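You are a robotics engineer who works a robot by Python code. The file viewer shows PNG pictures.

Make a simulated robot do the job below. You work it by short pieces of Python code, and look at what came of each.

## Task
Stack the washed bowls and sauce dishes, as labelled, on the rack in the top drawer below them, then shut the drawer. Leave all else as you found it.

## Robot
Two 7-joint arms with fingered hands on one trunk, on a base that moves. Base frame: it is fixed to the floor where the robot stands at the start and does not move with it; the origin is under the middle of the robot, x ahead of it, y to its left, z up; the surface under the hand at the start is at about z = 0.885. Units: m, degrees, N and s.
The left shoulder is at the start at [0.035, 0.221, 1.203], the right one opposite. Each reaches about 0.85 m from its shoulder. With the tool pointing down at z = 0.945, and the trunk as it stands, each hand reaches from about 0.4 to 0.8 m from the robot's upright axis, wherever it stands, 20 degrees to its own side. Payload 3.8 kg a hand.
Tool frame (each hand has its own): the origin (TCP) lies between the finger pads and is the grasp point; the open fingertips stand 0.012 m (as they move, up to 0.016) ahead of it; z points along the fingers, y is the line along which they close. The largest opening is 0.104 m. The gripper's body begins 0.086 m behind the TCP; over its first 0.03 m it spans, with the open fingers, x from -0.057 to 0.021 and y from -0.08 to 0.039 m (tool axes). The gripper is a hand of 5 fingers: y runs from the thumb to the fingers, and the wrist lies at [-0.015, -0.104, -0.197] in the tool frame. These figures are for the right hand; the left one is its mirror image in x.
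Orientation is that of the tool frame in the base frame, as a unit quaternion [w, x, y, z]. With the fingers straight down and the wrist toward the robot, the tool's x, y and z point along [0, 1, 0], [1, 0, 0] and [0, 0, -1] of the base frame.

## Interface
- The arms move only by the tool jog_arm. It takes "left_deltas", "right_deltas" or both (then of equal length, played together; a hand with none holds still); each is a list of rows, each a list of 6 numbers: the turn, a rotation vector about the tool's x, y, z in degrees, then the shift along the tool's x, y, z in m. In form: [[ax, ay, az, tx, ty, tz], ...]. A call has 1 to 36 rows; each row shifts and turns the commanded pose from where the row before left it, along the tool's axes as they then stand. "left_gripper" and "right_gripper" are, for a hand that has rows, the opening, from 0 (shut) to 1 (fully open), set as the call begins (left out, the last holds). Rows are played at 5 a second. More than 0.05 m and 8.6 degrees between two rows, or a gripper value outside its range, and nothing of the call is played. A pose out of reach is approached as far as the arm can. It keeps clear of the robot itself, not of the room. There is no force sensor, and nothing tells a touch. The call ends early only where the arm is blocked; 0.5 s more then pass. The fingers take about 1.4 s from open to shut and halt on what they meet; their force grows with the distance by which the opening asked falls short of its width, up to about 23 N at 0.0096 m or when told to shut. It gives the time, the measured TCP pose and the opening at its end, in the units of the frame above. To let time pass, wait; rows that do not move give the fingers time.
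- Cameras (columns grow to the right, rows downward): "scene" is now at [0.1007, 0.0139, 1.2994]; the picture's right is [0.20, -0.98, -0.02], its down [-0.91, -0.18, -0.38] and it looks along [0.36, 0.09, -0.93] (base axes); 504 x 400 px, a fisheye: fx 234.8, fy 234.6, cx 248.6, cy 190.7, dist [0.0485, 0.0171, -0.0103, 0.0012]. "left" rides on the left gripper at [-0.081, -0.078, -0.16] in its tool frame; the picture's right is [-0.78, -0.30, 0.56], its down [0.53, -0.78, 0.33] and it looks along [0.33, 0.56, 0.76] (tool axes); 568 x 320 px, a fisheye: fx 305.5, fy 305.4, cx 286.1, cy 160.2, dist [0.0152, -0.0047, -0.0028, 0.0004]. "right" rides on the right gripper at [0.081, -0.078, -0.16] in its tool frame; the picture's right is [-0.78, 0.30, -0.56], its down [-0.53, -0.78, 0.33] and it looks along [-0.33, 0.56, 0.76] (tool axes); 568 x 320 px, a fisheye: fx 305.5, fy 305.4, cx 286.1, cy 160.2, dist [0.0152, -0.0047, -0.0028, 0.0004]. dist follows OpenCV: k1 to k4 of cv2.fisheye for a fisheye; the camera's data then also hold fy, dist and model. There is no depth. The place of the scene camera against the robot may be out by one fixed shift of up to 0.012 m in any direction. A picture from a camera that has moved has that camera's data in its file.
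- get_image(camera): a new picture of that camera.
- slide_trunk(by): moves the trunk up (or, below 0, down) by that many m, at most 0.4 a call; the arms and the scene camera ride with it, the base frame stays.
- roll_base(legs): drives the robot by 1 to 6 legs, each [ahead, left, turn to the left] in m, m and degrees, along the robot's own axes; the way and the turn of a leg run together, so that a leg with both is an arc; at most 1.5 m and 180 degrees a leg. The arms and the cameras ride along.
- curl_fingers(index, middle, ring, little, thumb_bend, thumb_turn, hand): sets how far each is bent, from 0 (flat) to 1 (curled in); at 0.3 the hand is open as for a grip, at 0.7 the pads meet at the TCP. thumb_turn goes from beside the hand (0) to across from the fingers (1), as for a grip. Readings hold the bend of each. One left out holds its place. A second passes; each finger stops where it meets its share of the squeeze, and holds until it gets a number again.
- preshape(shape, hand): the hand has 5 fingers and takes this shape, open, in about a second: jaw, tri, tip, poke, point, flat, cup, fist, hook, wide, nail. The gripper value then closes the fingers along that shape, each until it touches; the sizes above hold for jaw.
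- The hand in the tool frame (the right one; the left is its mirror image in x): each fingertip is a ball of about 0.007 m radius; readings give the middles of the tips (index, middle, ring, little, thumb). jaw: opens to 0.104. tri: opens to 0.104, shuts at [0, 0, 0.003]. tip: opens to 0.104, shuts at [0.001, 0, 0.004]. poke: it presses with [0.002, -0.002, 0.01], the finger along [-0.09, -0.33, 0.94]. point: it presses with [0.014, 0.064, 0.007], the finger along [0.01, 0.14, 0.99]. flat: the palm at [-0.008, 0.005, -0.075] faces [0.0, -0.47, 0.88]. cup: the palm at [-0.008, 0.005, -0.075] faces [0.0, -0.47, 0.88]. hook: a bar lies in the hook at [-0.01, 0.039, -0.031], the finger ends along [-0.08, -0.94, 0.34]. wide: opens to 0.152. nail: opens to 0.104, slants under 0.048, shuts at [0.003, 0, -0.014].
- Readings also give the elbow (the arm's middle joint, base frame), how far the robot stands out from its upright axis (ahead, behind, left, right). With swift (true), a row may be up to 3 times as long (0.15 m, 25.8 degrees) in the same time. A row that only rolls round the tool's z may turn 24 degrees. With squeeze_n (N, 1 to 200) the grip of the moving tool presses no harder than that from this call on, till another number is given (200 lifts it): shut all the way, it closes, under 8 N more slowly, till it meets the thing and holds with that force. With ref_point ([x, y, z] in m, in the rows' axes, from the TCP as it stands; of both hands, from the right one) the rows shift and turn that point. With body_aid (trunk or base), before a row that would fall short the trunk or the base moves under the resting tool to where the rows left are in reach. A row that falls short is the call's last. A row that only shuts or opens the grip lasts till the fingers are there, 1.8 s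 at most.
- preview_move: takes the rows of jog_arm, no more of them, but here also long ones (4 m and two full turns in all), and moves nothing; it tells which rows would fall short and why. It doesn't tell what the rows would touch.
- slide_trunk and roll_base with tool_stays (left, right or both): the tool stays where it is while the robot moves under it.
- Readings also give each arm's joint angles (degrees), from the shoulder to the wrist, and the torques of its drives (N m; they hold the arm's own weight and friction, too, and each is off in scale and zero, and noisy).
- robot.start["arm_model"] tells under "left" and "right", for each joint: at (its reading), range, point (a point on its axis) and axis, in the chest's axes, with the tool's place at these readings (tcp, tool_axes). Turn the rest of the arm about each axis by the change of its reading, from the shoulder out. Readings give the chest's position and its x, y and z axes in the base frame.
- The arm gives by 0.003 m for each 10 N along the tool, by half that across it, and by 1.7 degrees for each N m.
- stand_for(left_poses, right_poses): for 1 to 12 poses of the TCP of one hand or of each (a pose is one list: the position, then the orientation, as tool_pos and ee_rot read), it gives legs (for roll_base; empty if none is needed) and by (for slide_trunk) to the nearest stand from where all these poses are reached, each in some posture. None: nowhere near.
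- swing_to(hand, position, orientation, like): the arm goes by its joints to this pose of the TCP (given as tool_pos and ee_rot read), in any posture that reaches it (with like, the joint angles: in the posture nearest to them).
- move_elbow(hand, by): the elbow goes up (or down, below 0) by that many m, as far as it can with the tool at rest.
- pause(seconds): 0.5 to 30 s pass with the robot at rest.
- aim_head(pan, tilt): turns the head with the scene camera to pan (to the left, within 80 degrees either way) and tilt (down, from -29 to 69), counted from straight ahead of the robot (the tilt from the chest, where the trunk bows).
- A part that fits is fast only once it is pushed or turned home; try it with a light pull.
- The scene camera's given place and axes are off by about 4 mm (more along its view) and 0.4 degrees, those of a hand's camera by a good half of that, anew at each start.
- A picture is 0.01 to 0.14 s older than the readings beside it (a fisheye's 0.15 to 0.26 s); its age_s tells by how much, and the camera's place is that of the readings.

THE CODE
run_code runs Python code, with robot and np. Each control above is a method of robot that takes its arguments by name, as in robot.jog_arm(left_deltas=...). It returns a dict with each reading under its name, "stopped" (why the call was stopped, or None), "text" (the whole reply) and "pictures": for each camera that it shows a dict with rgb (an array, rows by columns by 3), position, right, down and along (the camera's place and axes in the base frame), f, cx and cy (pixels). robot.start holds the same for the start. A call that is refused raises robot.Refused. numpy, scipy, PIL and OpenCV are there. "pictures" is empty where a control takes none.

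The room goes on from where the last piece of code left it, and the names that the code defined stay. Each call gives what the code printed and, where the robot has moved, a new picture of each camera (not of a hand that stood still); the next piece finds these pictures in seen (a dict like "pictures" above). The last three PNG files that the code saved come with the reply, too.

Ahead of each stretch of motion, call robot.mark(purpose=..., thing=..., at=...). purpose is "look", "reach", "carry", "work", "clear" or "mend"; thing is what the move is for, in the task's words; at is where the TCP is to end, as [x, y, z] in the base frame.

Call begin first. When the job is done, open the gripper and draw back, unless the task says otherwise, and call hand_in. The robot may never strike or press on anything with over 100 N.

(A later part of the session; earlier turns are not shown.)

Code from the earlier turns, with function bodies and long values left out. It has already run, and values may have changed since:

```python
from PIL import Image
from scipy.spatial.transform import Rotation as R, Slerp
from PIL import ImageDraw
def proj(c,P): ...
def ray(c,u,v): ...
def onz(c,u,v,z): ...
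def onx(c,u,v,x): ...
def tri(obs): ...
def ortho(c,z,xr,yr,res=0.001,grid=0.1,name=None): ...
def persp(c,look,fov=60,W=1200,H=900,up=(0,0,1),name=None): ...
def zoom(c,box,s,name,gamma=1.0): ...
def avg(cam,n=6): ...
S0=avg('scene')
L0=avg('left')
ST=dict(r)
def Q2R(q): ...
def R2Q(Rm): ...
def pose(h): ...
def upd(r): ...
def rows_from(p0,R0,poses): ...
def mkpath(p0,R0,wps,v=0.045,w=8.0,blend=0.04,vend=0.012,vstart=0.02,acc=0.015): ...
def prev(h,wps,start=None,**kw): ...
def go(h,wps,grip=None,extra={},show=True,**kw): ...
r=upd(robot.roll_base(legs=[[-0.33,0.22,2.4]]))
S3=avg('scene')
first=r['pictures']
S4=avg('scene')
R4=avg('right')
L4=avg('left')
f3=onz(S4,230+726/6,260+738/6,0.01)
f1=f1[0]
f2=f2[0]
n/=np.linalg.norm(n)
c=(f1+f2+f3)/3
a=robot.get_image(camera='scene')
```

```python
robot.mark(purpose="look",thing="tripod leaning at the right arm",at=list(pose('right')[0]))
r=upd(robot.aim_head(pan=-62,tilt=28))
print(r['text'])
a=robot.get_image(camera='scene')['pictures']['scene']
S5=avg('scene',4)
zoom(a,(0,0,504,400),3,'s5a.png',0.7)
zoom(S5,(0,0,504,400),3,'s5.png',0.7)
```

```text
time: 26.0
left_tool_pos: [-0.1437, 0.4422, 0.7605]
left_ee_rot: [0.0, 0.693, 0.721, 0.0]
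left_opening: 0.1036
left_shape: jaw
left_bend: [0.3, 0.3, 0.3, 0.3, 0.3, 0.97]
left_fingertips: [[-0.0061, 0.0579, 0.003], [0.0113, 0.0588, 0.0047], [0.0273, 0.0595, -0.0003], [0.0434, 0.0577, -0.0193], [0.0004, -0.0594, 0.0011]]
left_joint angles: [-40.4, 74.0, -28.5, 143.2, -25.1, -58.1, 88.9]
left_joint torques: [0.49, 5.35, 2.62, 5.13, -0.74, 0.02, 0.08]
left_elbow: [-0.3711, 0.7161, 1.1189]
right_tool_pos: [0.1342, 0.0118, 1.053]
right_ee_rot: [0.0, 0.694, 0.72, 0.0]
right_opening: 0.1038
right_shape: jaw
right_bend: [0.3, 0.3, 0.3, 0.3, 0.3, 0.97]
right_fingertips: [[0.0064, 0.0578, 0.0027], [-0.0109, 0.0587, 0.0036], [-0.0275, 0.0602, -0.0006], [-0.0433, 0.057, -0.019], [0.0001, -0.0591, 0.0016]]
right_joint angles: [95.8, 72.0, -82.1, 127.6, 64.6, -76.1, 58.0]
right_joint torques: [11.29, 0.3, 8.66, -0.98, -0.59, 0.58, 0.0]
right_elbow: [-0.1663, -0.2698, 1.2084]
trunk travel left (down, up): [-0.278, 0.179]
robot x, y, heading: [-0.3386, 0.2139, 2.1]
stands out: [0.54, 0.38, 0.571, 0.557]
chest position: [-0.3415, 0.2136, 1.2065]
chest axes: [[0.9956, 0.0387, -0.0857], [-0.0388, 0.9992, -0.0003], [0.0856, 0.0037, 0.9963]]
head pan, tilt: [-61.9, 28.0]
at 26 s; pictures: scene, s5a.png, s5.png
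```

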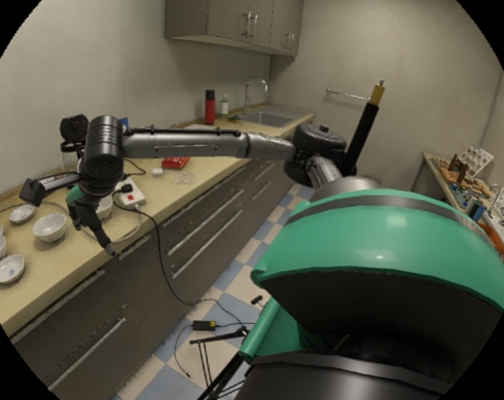

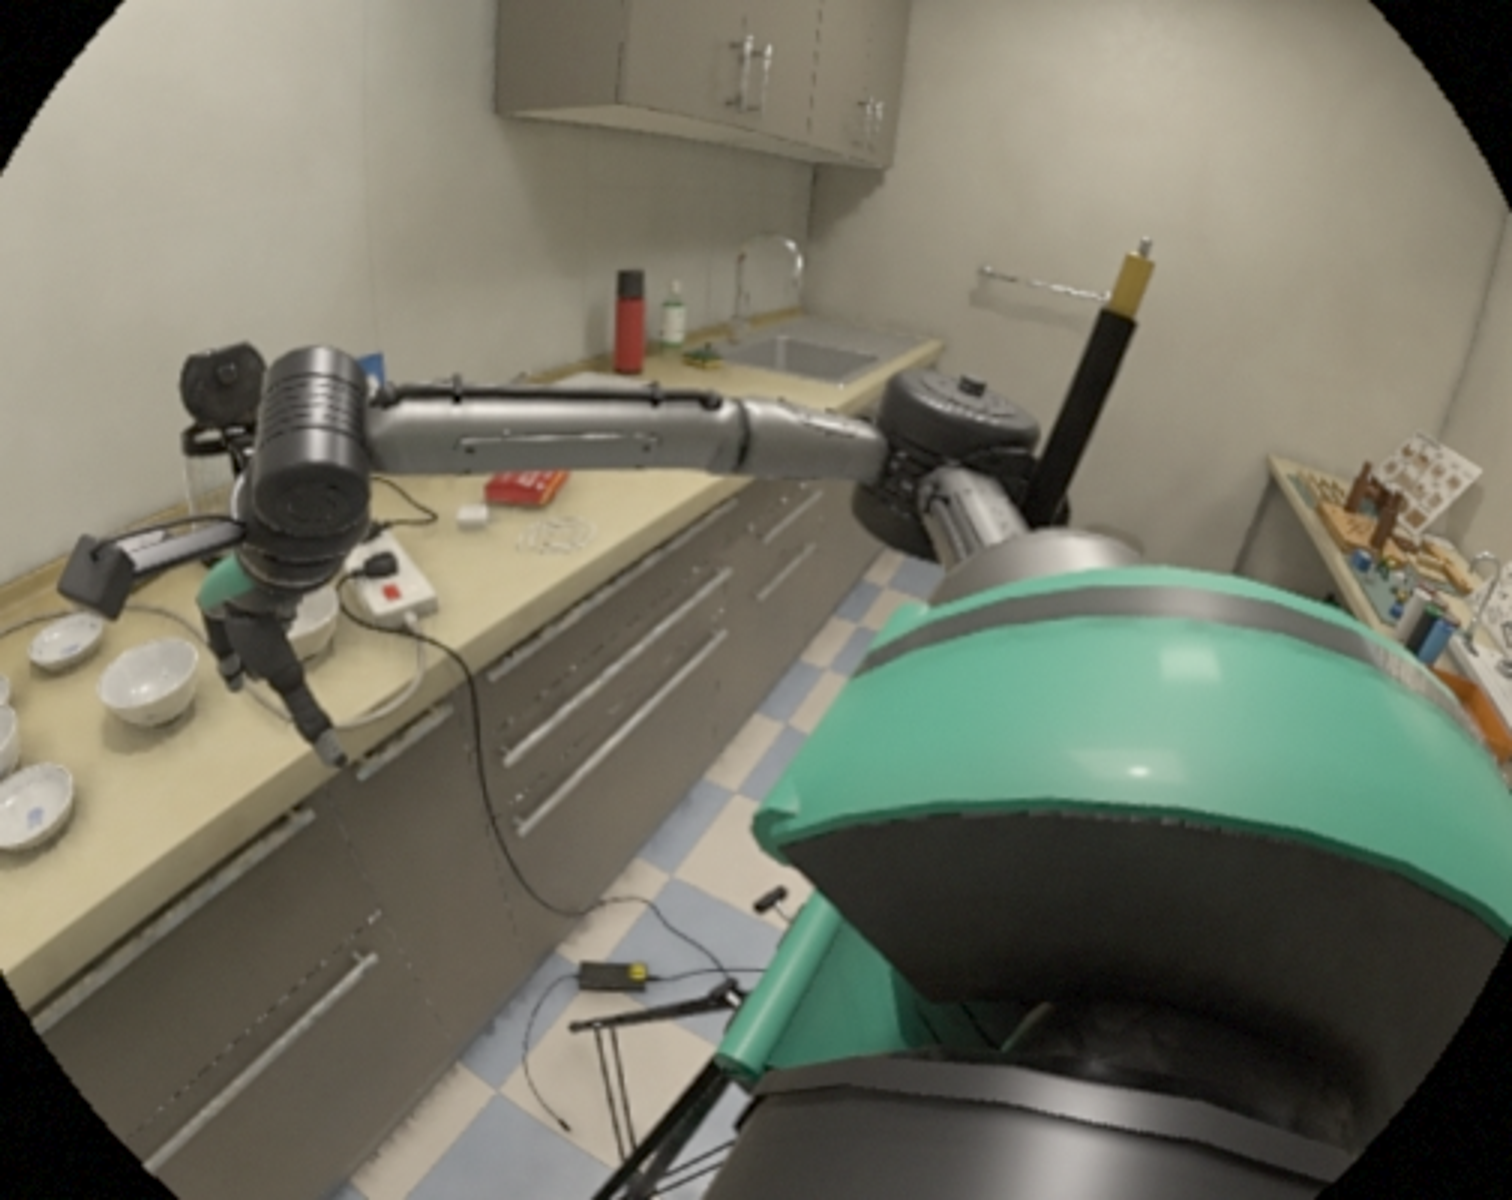

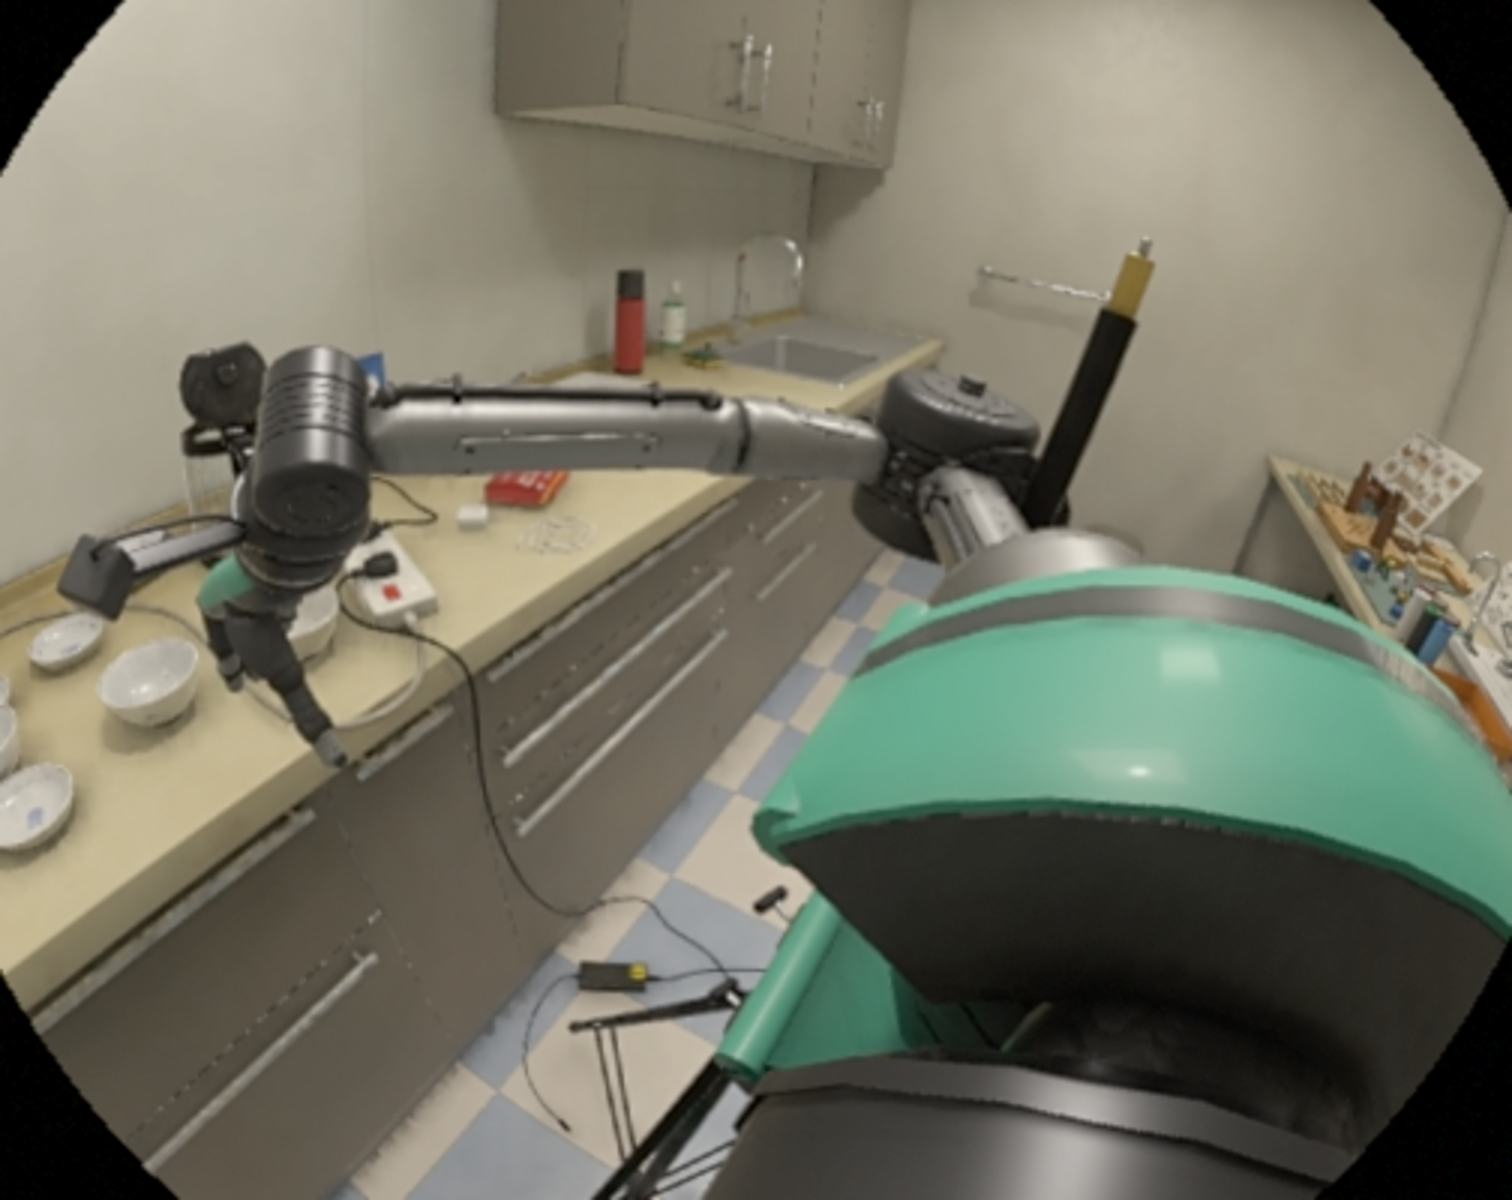

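```python
zoom(S5,(160,280,300,400),10,'a.png',0.6)
zoom(S0,(290,220,504,380),7,'b.png',0.5)
zoom(S5,(270,60,410,210),8,'c.png',0.5)
for n,c in (('S0',S0),('S4',S4),('S5',S5),('R4',R4),('L4',L4),('L0',L0)): print(n,c['position'])
```

```text
S0 [0.1007 0.0139 1.2994]
S4 [-0.2095  0.2285  1.3274]
S5 [-0.248   0.1278  1.3553]
R4 [0.052  0.0896 1.2117]
L4 [-0.2169  0.357   0.9183]
L0 [0.1258 0.1365 0.9185]
at 26 s; pictures: a.png, b.png, c.png
```

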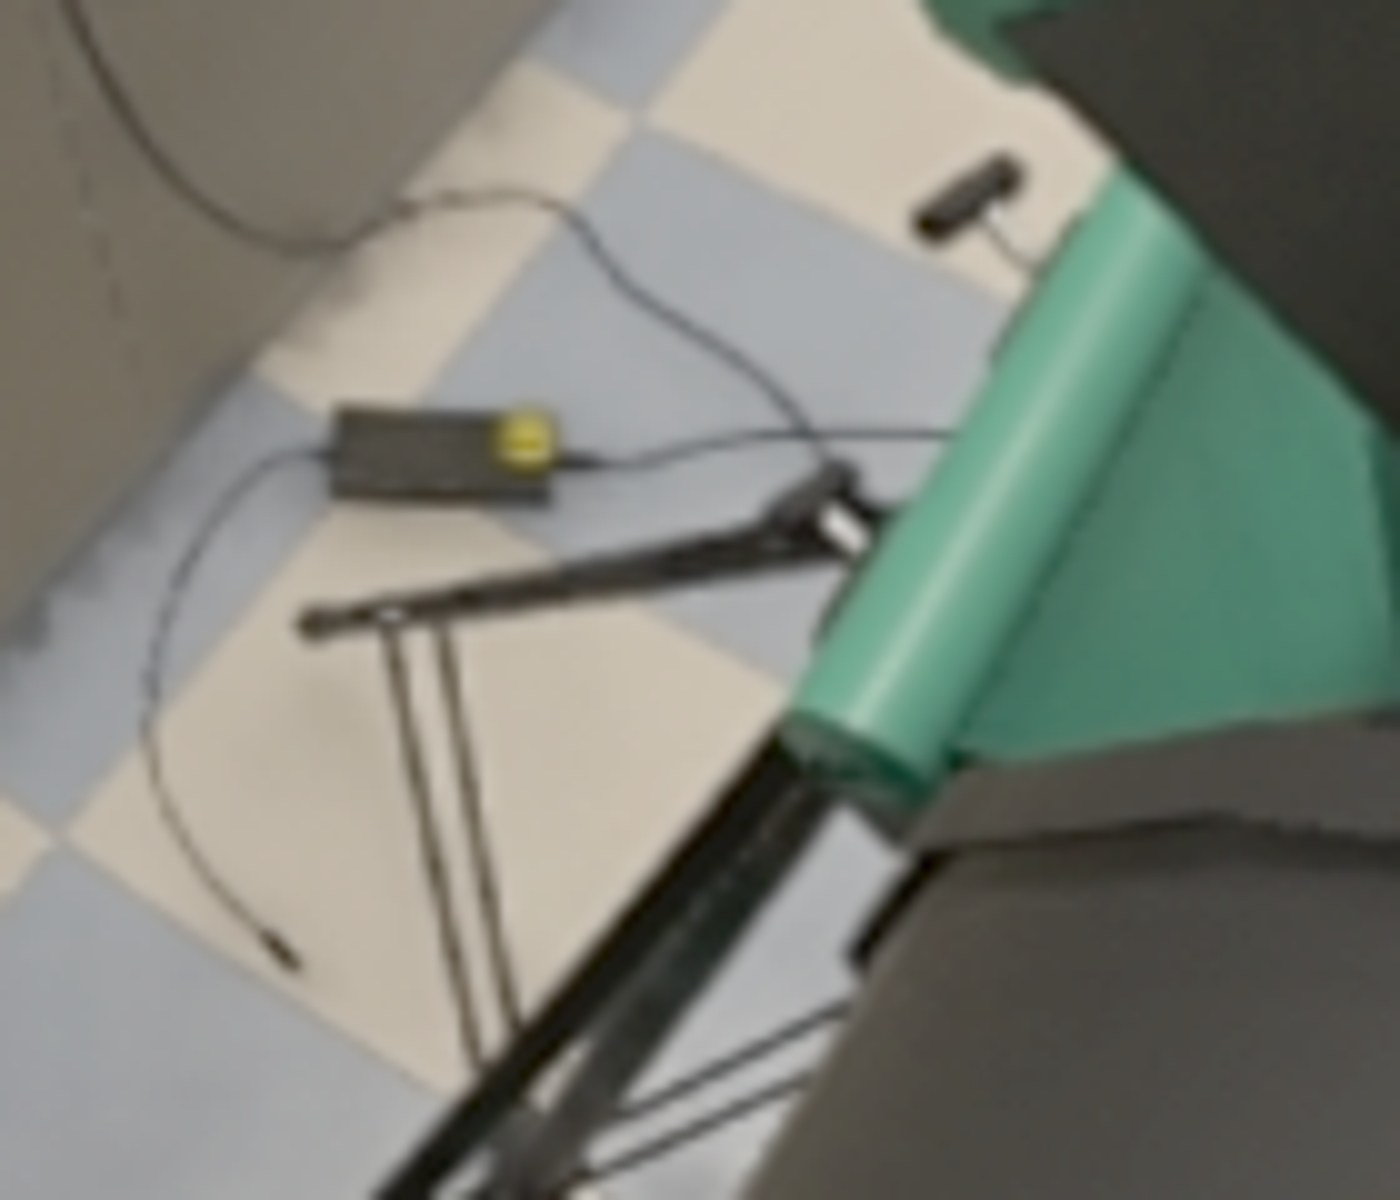

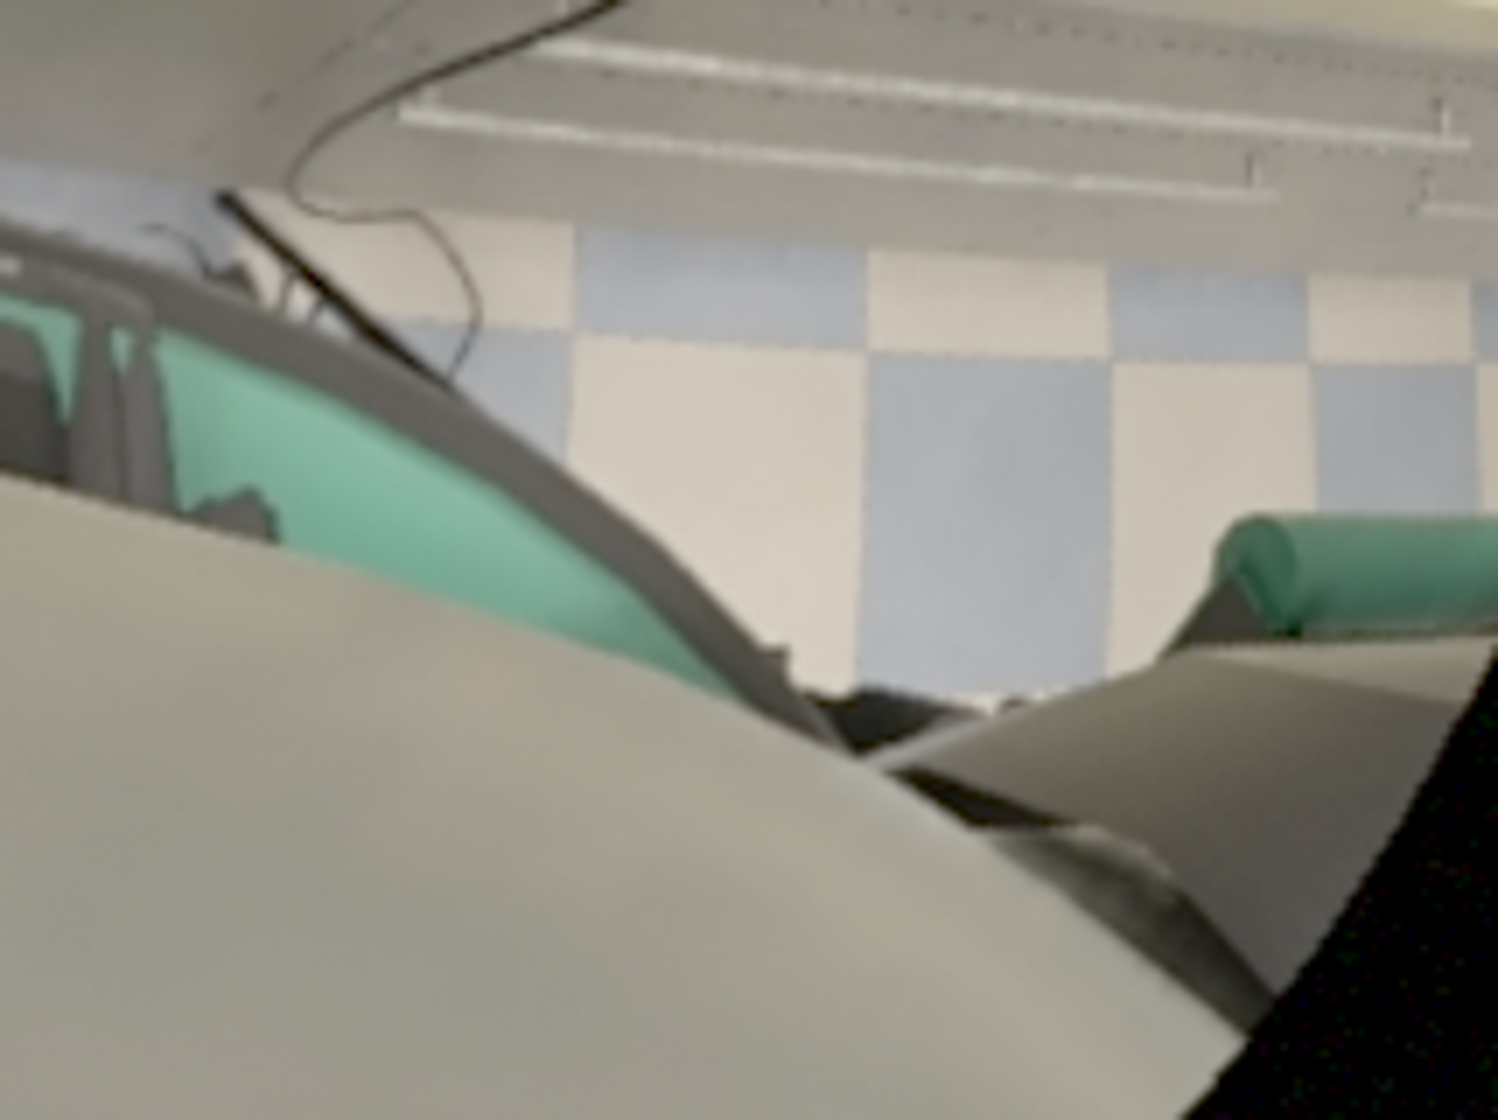

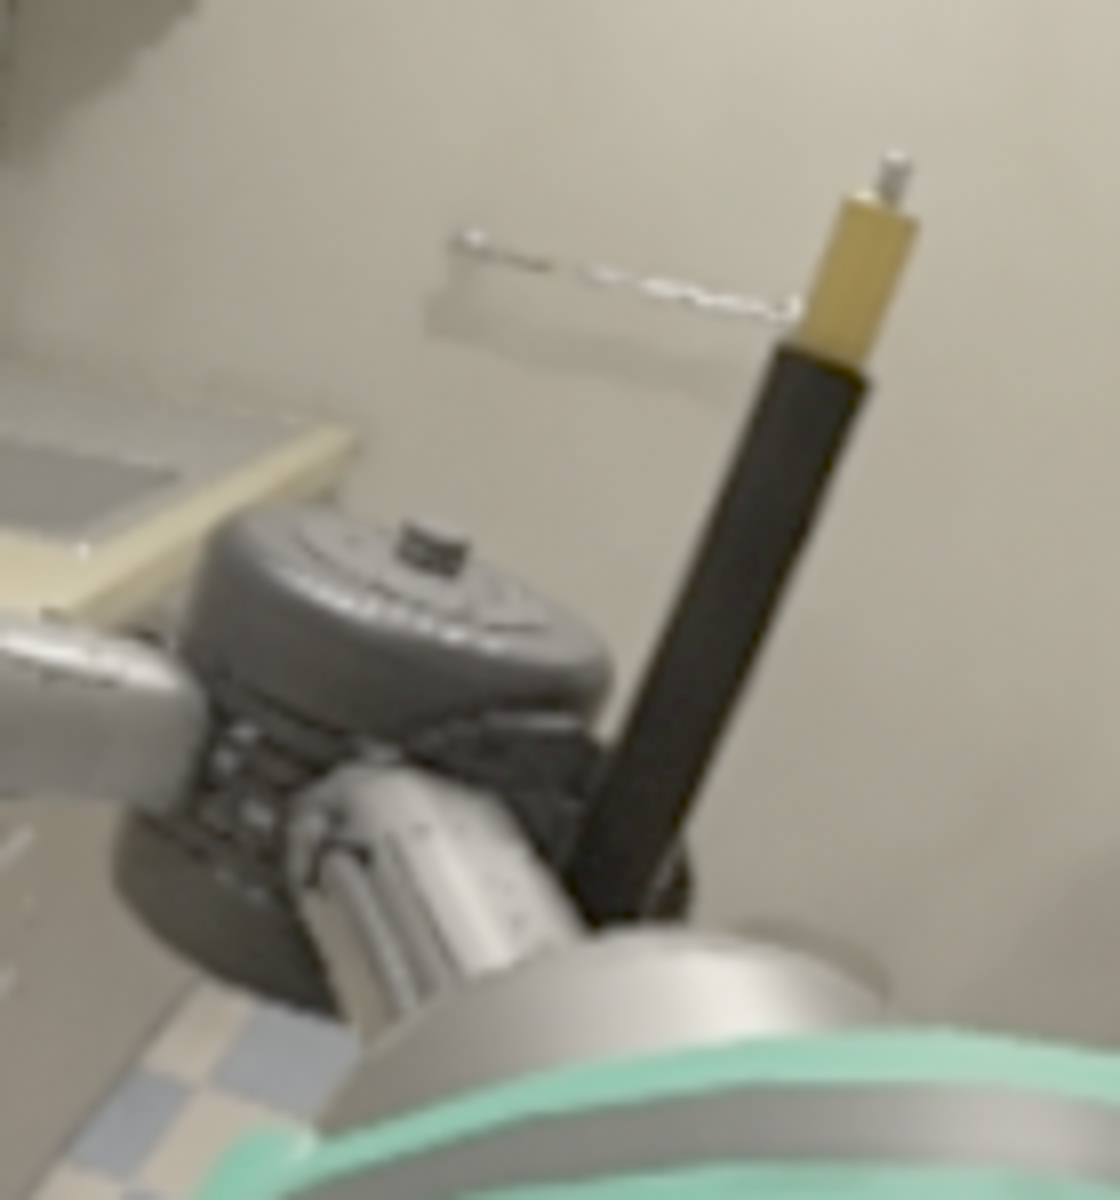

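```python
def Z(box0,s,X,Y): return (box0[0]+(X+0.5)/s-0.5, box0[1]+(Y+0.5)/s-0.5)
s4=lambda X,Y:(S4,)+Z((230,260),6,X,Y)
s5=lambda X,Y:(S5,)+Z((160,280),10,X,Y)
s5c=lambda X,Y:(S5,)+Z((270,60),8,X,Y)
r4=lambda X,Y:(R4,)+Z((0,0),3,X,Y)
l4=lambda X,Y:(L4,)+Z((300,0),4,X,Y)
s0=lambda X,Y:(S0,)+Z((290,220),7,X,Y)
T={}
T['f1']=tri([s4(165,428),r4(180,803),l4(738,700)])
T['f2']=tri([s4(672,238),r4(582,841),l4(1002,196),s5(312,625)])
T['k1']=tri([s4(1037,445),s5(812,500)])
T['k2']=tri([s4(1297,405),s5(968,198)])
T['hub']=tri([s4(478,528),l4(1075,565),s5(520,1170)])
T['b2a']=tri([s4(722,275),r4(580,907),s5(390,620)])
T['b2b']=tri([s4(750,292),r4(582,932),s5(438,615)])
for k,v in T.items(): print(k,v[0].round(3),v[1])
# floor tile corners as a check of camera consistency
print(tri([s4(472,203),l4(817,299),r4(475,745),s5(55,838)]))
print(tri([s4(160,190),l4(542,494),r4(277,625)]))
print(tri([s4(1020,187),s5(640,120),s0(572,332)]))
zoom(R4,(0,230,260,320),6,'a.png',0.7)
zoom(L0,(500,70,568,200),9,'b.png',0.6)
```

```text
f1 [-0.013  0.217  0.114] [array([0.8, 1.7]), array([-0.5, -1.4]), array([-1.3, -1.4])]
f2 [ 0.198 -0.221  0.085] [array([0.2, 0.4]), array([-0.1, -1.2]), array([-0.7, -1.5]), array([1. , 0.7])]
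k1 [-0.112 -0.153  0.732] [array([-0.2,  0.6]), array([-0.3, -0.5])]
k2 [-0.132 -0.178  0.873] [array([-0.2,  0.7]), array([-0.4, -0.6])]
hub [-0.066 -0.041  0.109] [array([ 0.7, -0.2]), array([-1.2, -1.3]), array([0.8, 1.1])]
b2a [ 0.108 -0.193  0.279] [array([ 0.7, -0.1]), array([-1.2, -1. ]), array([ 0.4, -0. ])]
b2b [ 0.083 -0.197  0.313] [array([0.1, 0.2]), array([-0.5, -0.4]), array([ 0.1, -0.3])]
(array([ 0.24751401, -0.05199914,  0.02150593]), [array([1.2, 0.2]), array([-0.9, -1.2]), array([-1. , -1.9]), array([1.3, 0.9])])
(array([0.2368689 , 0.24259948, 0.00762802]), [array([1.5, 0.6]), array([-0.6,  0.4]), array([-1.1, -1.5])])
(array([ 0.28152717, -0.64601263,  0.01278492]), [array([ 0.3, -0.4]), array([0.1, 0.8]), array([ 0.5, -0.1])])
at 26 s; pictures: a.png, b.png
```

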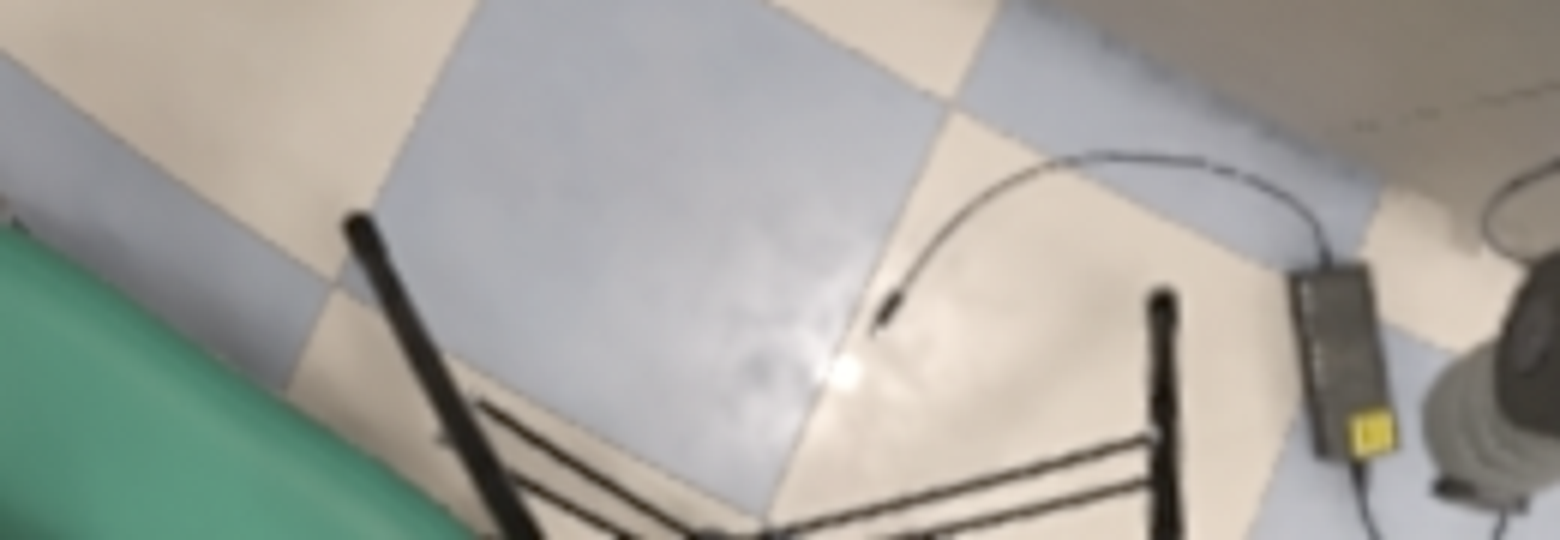

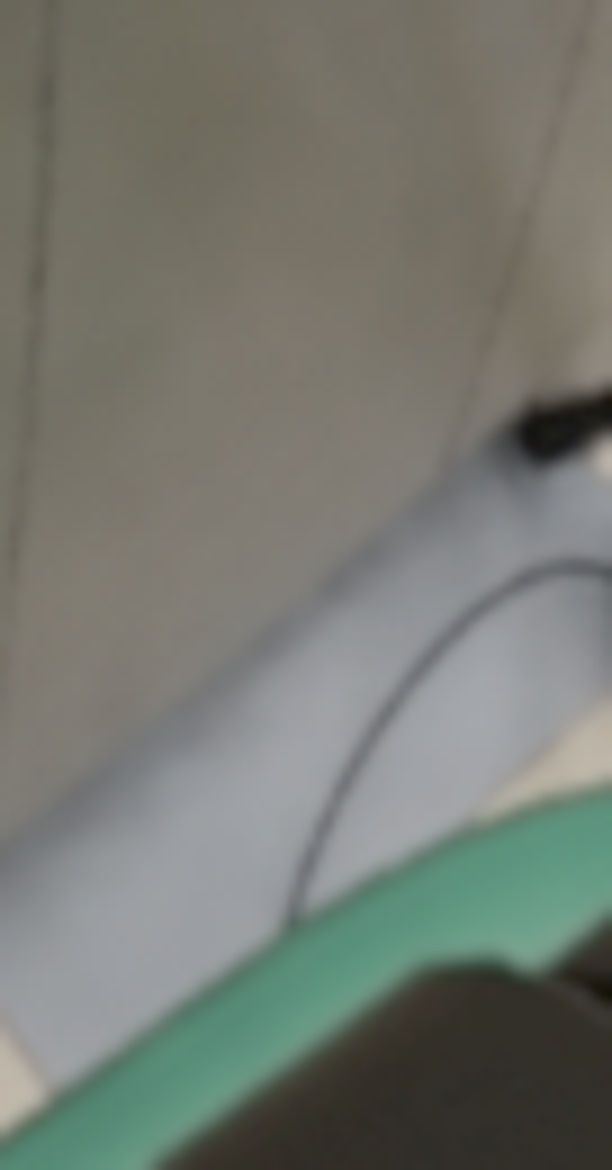

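```python
for z in (0.62,0.66,0.70,0.74):
    print(z,'collar',onz(*s0(880,735),z).round(3),'knob',onz(*s0(770,665),z).round(3))
for z in (0.78,0.82,0.86): print(z,'k2?',onz(*s0(1015,712),z).round(3))
print('F',onz(*s0(227,200),0.012), onz(L0,*Z((500,70),9,540,435),0.012))
for z in (0.15,0.2,0.25): print(z,'braces',onz(*s0(295,262),z).round(3),onz(*s0(325,292),z).round(3))
from scipy.optimize import least_squares
# present pole: line through hub, collar1, collar2, top
def dist_ray_line(o,a,d):
    c,u,v=o; r_=ray(c,np.array(u),np.array(v)); n=np.cross(r_,d); n/=np.linalg.norm(n)
    t=np.linalg.lstsq(np.stack([r_,-d],1),a-c['position'],rcond=None)[0]
    return (a-c['position'])@n/t[0]*c['f'],t
obsP=[s4(478,528),l4(1075,565),s5(520,1170),s4(1020,548),s4(1275,528),s4(1530,497),s5c(895,160),s5c(822,365),s5c(630,880)]
def res(x):
    a=np.array([x[0],x[1],0.1]); d=np.array([x[2],x[3],1.]); d/=np.linalg.norm(d)
    rr=[dist_ray_line(o,a,d)[0] for o in obsP]
    k1=T['k1'][0]-[0,0,0.005];k2=T['k2'][0]-[0,0,0.005]
    for k in (k1,k2):
        w=(k-a)-((k-a)@d)*d; rr.append(w[1]*50)
    return rr
so=least_squares(res,[-0.066,-0.041,-0.15,-0.18]); x=so.x; print(x,np.round(so.fun,1))
pa=np.array([x[0],x[1],0.1]); pd=np.array([x[2],x[3],1.]); pd/=np.linalg.norm(pd)
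print('tilt',np.degrees(np.arccos(pd[2])))
for o in obsP:
    t=dist_ray_line(o,pa,pd)[1]; print(t.round(3),(pa+t[1]*pd).round(3))
a_=ray(*[S5]+[np.array(q) for q in s5c(700,560)[1:]]); b_=ray(*[S5]+[np.array(q) for q in s5c(795,598)[1:]]); print('ang width',np.arccos(a_@b_))
```

```text
0.62 collar [ 0.029 -0.516  0.62 ] knob [ 0.059 -0.451  0.62 ]
0.66 collar [ 0.033 -0.485  0.66 ] knob [ 0.061 -0.423  0.66 ]
0.7 collar [ 0.037 -0.454  0.7  ] knob [ 0.064 -0.396  0.7  ]
0.74 collar [ 0.041 -0.423  0.74 ] knob [ 0.066 -0.369  0.74 ]
0.78 k2? [ 0.054 -0.453  0.78 ]
0.82 k2? [ 0.058 -0.417  0.82 ]
0.86 k2? [ 0.061 -0.381  0.86 ]
F [ 0.34689401 -0.33136908  0.012     ] [ 0.34641089 -0.34032858  0.012     ]
0.15 braces [ 0.284 -0.35   0.15 ] [ 0.266 -0.375  0.15 ]
0.2 braces [ 0.276 -0.334  0.2  ] [ 0.259 -0.358  0.2  ]
0.25 braces [ 0.268 -0.319  0.25 ] [ 0.251 -0.341  0.25 ]
[-0.06530192 -0.06932212 -0.14500685 -0.15714265] [-0.5 -0.8  1.3  0.1  0.9  0.9  0.8  0.4 -2.2  0.7  0.6]
tilt 12.069474251865259
[ 1.346 -0.081] [-0.054 -0.057  0.021]
[ 0.965 -0.037] [-0.06  -0.064  0.064]
[ 1.366 -0.086] [-0.053 -0.056  0.015]
[0.747 0.608] [-0.151 -0.163  0.694]
[0.64  0.757] [-0.173 -0.186  0.84 ]
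[0.574 0.869] [-0.188 -0.203  0.95 ]
[0.396 1.293] [-0.249 -0.268  1.364]
[0.391 1.25 ] [-0.243 -0.261  1.323]
[0.398 1.141] [-0.227 -0.245  1.216]
ang width 0.05140973581388701
at 26 s; pictures: none, as the robot has not moved
```

```python
F1=np.array([-0.011,0.217,0.100]);F2=np.array([0.202,-0.226,0.072]);F3=onz(*s4(728,736),0.01)
pa=np.array([-0.064,-0.048,0.1]); pb=np.array([-0.227,-0.245,1.216]); pd=(pb-pa)/np.linalg.norm(pb-pa)
def onpole(o):
    t=dist_ray_line(o,pa,pd); return pa+t[1][1]*pd,t[0]
cur={'f1':F1,'f2':F2,'f3':F3}
for k,o in dict(hub=s4(478,528),c1=s4(1020,548),c1lo=s4(965,548),c2=s4(1275,528),c2lo=s4(1215,532),c2hi=s4(1340,524),top=s5c(895,160)).items():
    cur[k],e=onpole(o); print(k,cur[k].round(3),round(e,1))
cur['k1']=T['k1'][0]-[0,0,0.005];cur['k2']=T['k2'][0]-[0,0,0.005]
n=np.cross(F2-F3,F1-F3); n/=np.linalg.norm(n); print('angle pole/normal',np.degrees(np.arccos(n@pd)))
Rl=R.align_vectors([[0,0,1]],[n])[0]
body={k:Rl.apply(v-F3)+[0,0,0.01] for k,v in cur.items()}
for k,v in body.items(): print(k,v.round(3))
def place(yaw,anchor,at):
    Rz=R.from_euler('z',yaw,degrees=True); return {k:Rz.apply(v-body[anchor])+np.array(at) for k,v in body.items()}
def drawT(c,M,box,s,col,I=None,g=0.6):
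    if I is None: I=zoom(c,box,s,'tmp.png',g)
    D=ImageDraw.Draw(I)
    def px(P):
        uv=proj(c,P); return (uv-box[:2]+0.5)*s-0.5
    for a,b in (('f1','c1lo'),('f2','c1lo'),('f3','c1lo'),('hub','top')):
        pts=px(np.linspace(M[a],M[b],30)); D.line([tuple(p) for p in pts],fill=col,width=1)
    for k in M:
        p=px(M[k]); D.ellipse([p[0]-4,p[1]-4,p[0]+4,p[1]+4],outline=col); D.text((p[0]+5,p[1]),k,fill=col)
    return I
Fo=[0.347,-0.335,0.01]
H2=place(-70.5,'f1',Fo); H1=place(60,'f2',Fo)
box=np.array((290,220,504,380))
I=drawT(S0,H2,box,7,(255,0,0)); I=drawT(S0,H1,box,7,(0,0,255),I); I.save('b.png')
drawT(S4,cur,np.array((230,260,504,400)),6,(255,0,0)).save('a.png')
print({k:v.round(3) for k,v in H2.items()})
```

```text
hub [-0.061 -0.044  0.079] -0.5
c1 [-0.153 -0.155  0.707] 0.0
c1lo [-0.147 -0.148  0.669] 0.2
c2 [-0.173 -0.18   0.847] 0.9
c2lo [-0.169 -0.175  0.818] 1.0
c2hi [-0.177 -0.185  0.877] 0.6
top [-0.249 -0.271  1.364] 0.8
angle pole/normal 3.2074155597308036
f1 [0.234 0.508 0.01 ]
f2 [0.445 0.064 0.01 ]
f3 [0.   0.   0.01]
hub [0.183 0.247 0.027]
c1 [0.17  0.213 0.67 ]
c1lo [0.171 0.215 0.632]
c2 [0.167 0.206 0.814]
c2lo [0.167 0.208 0.784]
c2hi [0.166 0.204 0.844]
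top [0.156 0.178 1.343]
k1 [0.213 0.218 0.685]
k2 [0.21  0.21  0.829]
{'f1': array([ 0.347, -0.335,  0.01 ]), 'f2': array([-0.002, -0.683,  0.01 ]), 'f3': array([-0.21 , -0.285,  0.01 ]), 'hub': array([ 0.084, -0.375,  0.027]), 'c1': array([ 0.048, -0.373,  0.67 ]), 'c1lo': array([ 0.05 , -0.373,  0.632]), 'c2': array([ 0.04 , -0.373,  0.814]), 'c2lo': array([ 0.041, -0.373,  0.784]), 'c2hi': array([ 0.038, -0.373,  0.844]), 'top': array([ 0.01 , -0.372,  1.343]), 'k1': array([ 0.066, -0.412,  0.685]), 'k2': array([ 0.058, -0.413,  0.829])}
at 26 s; pictures: b.png, tmp.png, a.png
```

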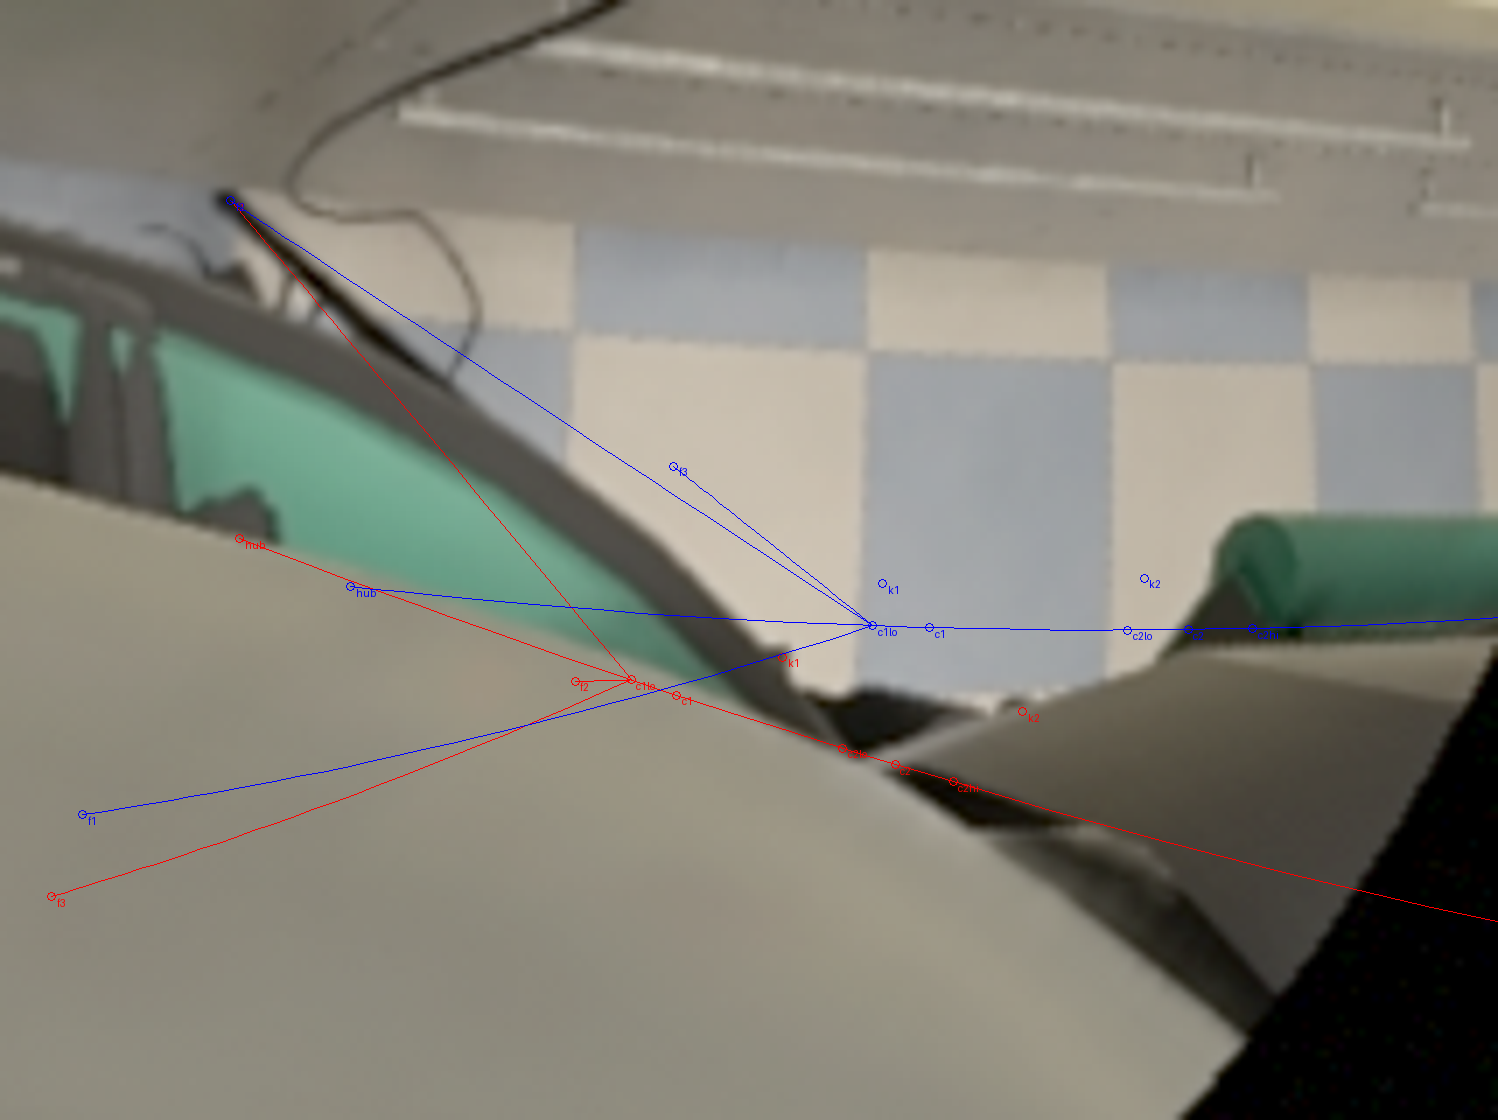

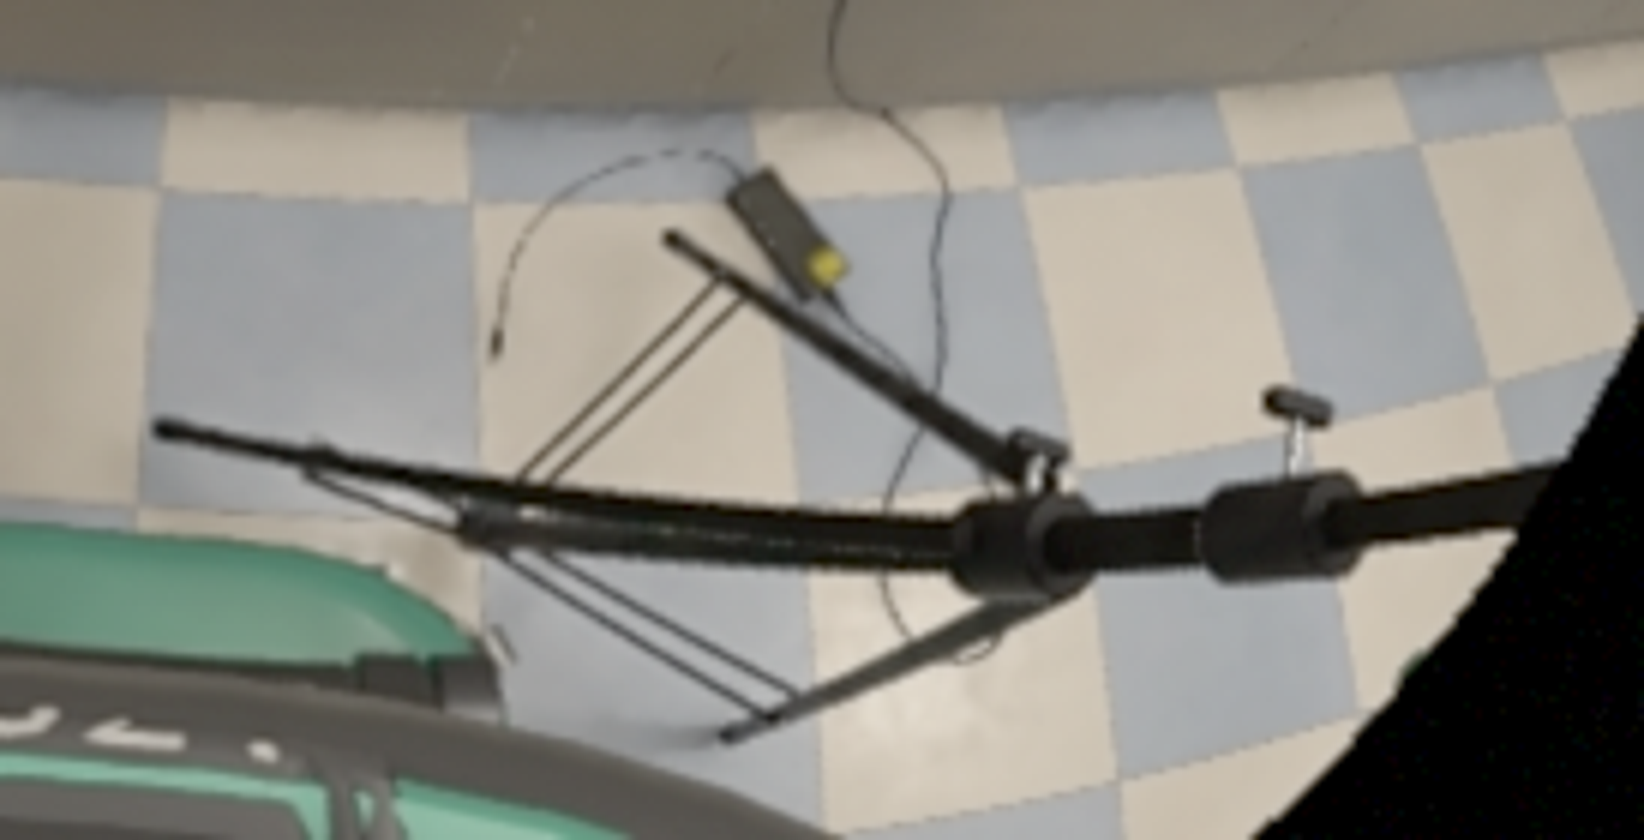

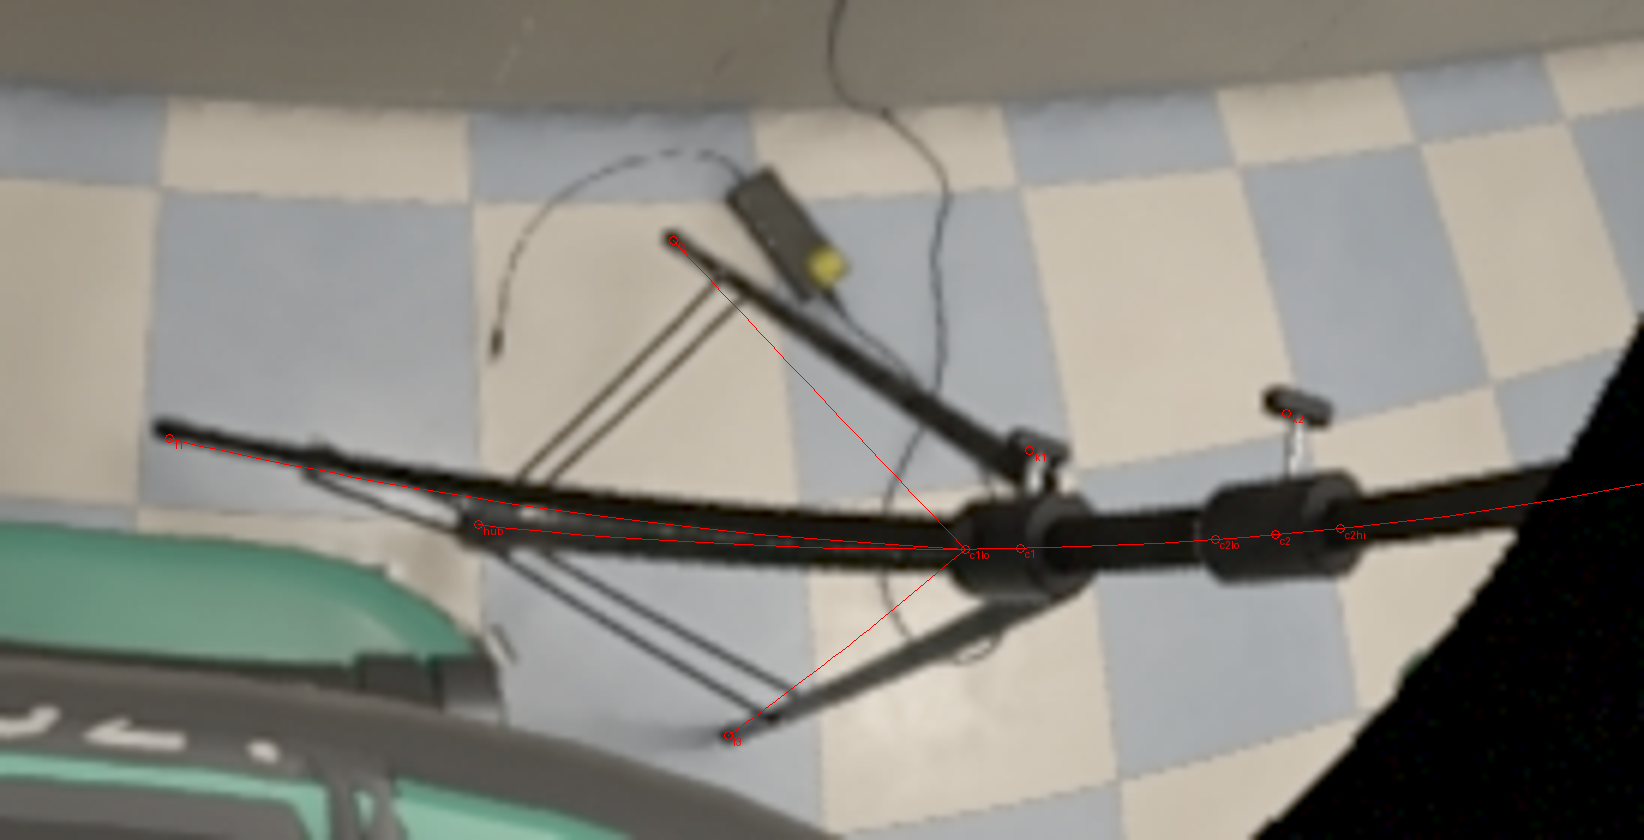

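```python
def base(): return np.array(ST['robot x, y, heading'])
def leg_to(x,y,hd=None):
    b=base(); t=0 if hd is None else hd-b[2]; a=np.radians(b[2]+t/2); d=np.array([x,y])-b[:2]
    k=1 if abs(t)<1e-3 else np.radians(t/2)/np.sin(np.radians(t/2))
    return [float(k*(d[0]*np.cos(a)+d[1]*np.sin(a))),float(k*(-d[0]*np.sin(a)+d[1]*np.cos(a))),float(t)]
robot.mark(purpose="mend",thing="light stand tipped by the right elbow: let it swing back onto its feet",at=[0.40,-0.12,1.053])
upd(robot.aim_head(pan=-15,tilt=45))
b=base()
r=upd(robot.roll_base(legs=[leg_to(b[0]+0.035,b[1]-0.025)]))
print(ST['time'],base(),ST['right_elbow'])
ims=[robot.get_image(camera='scene')['pictures']['scene'] for i in range(12)]
Image.fromarray(np.vstack([np.hstack([ims[i+3*j]['rgb'][150:,150:] for i in range(3)]) for j in range(4)])).save('a.png')
```

```text
29.5 [-0.3043  0.1898  2.3   ] [-0.1327, -0.2956, 1.2099]
at 30 s; pictures: scene, right, left, a.png
```

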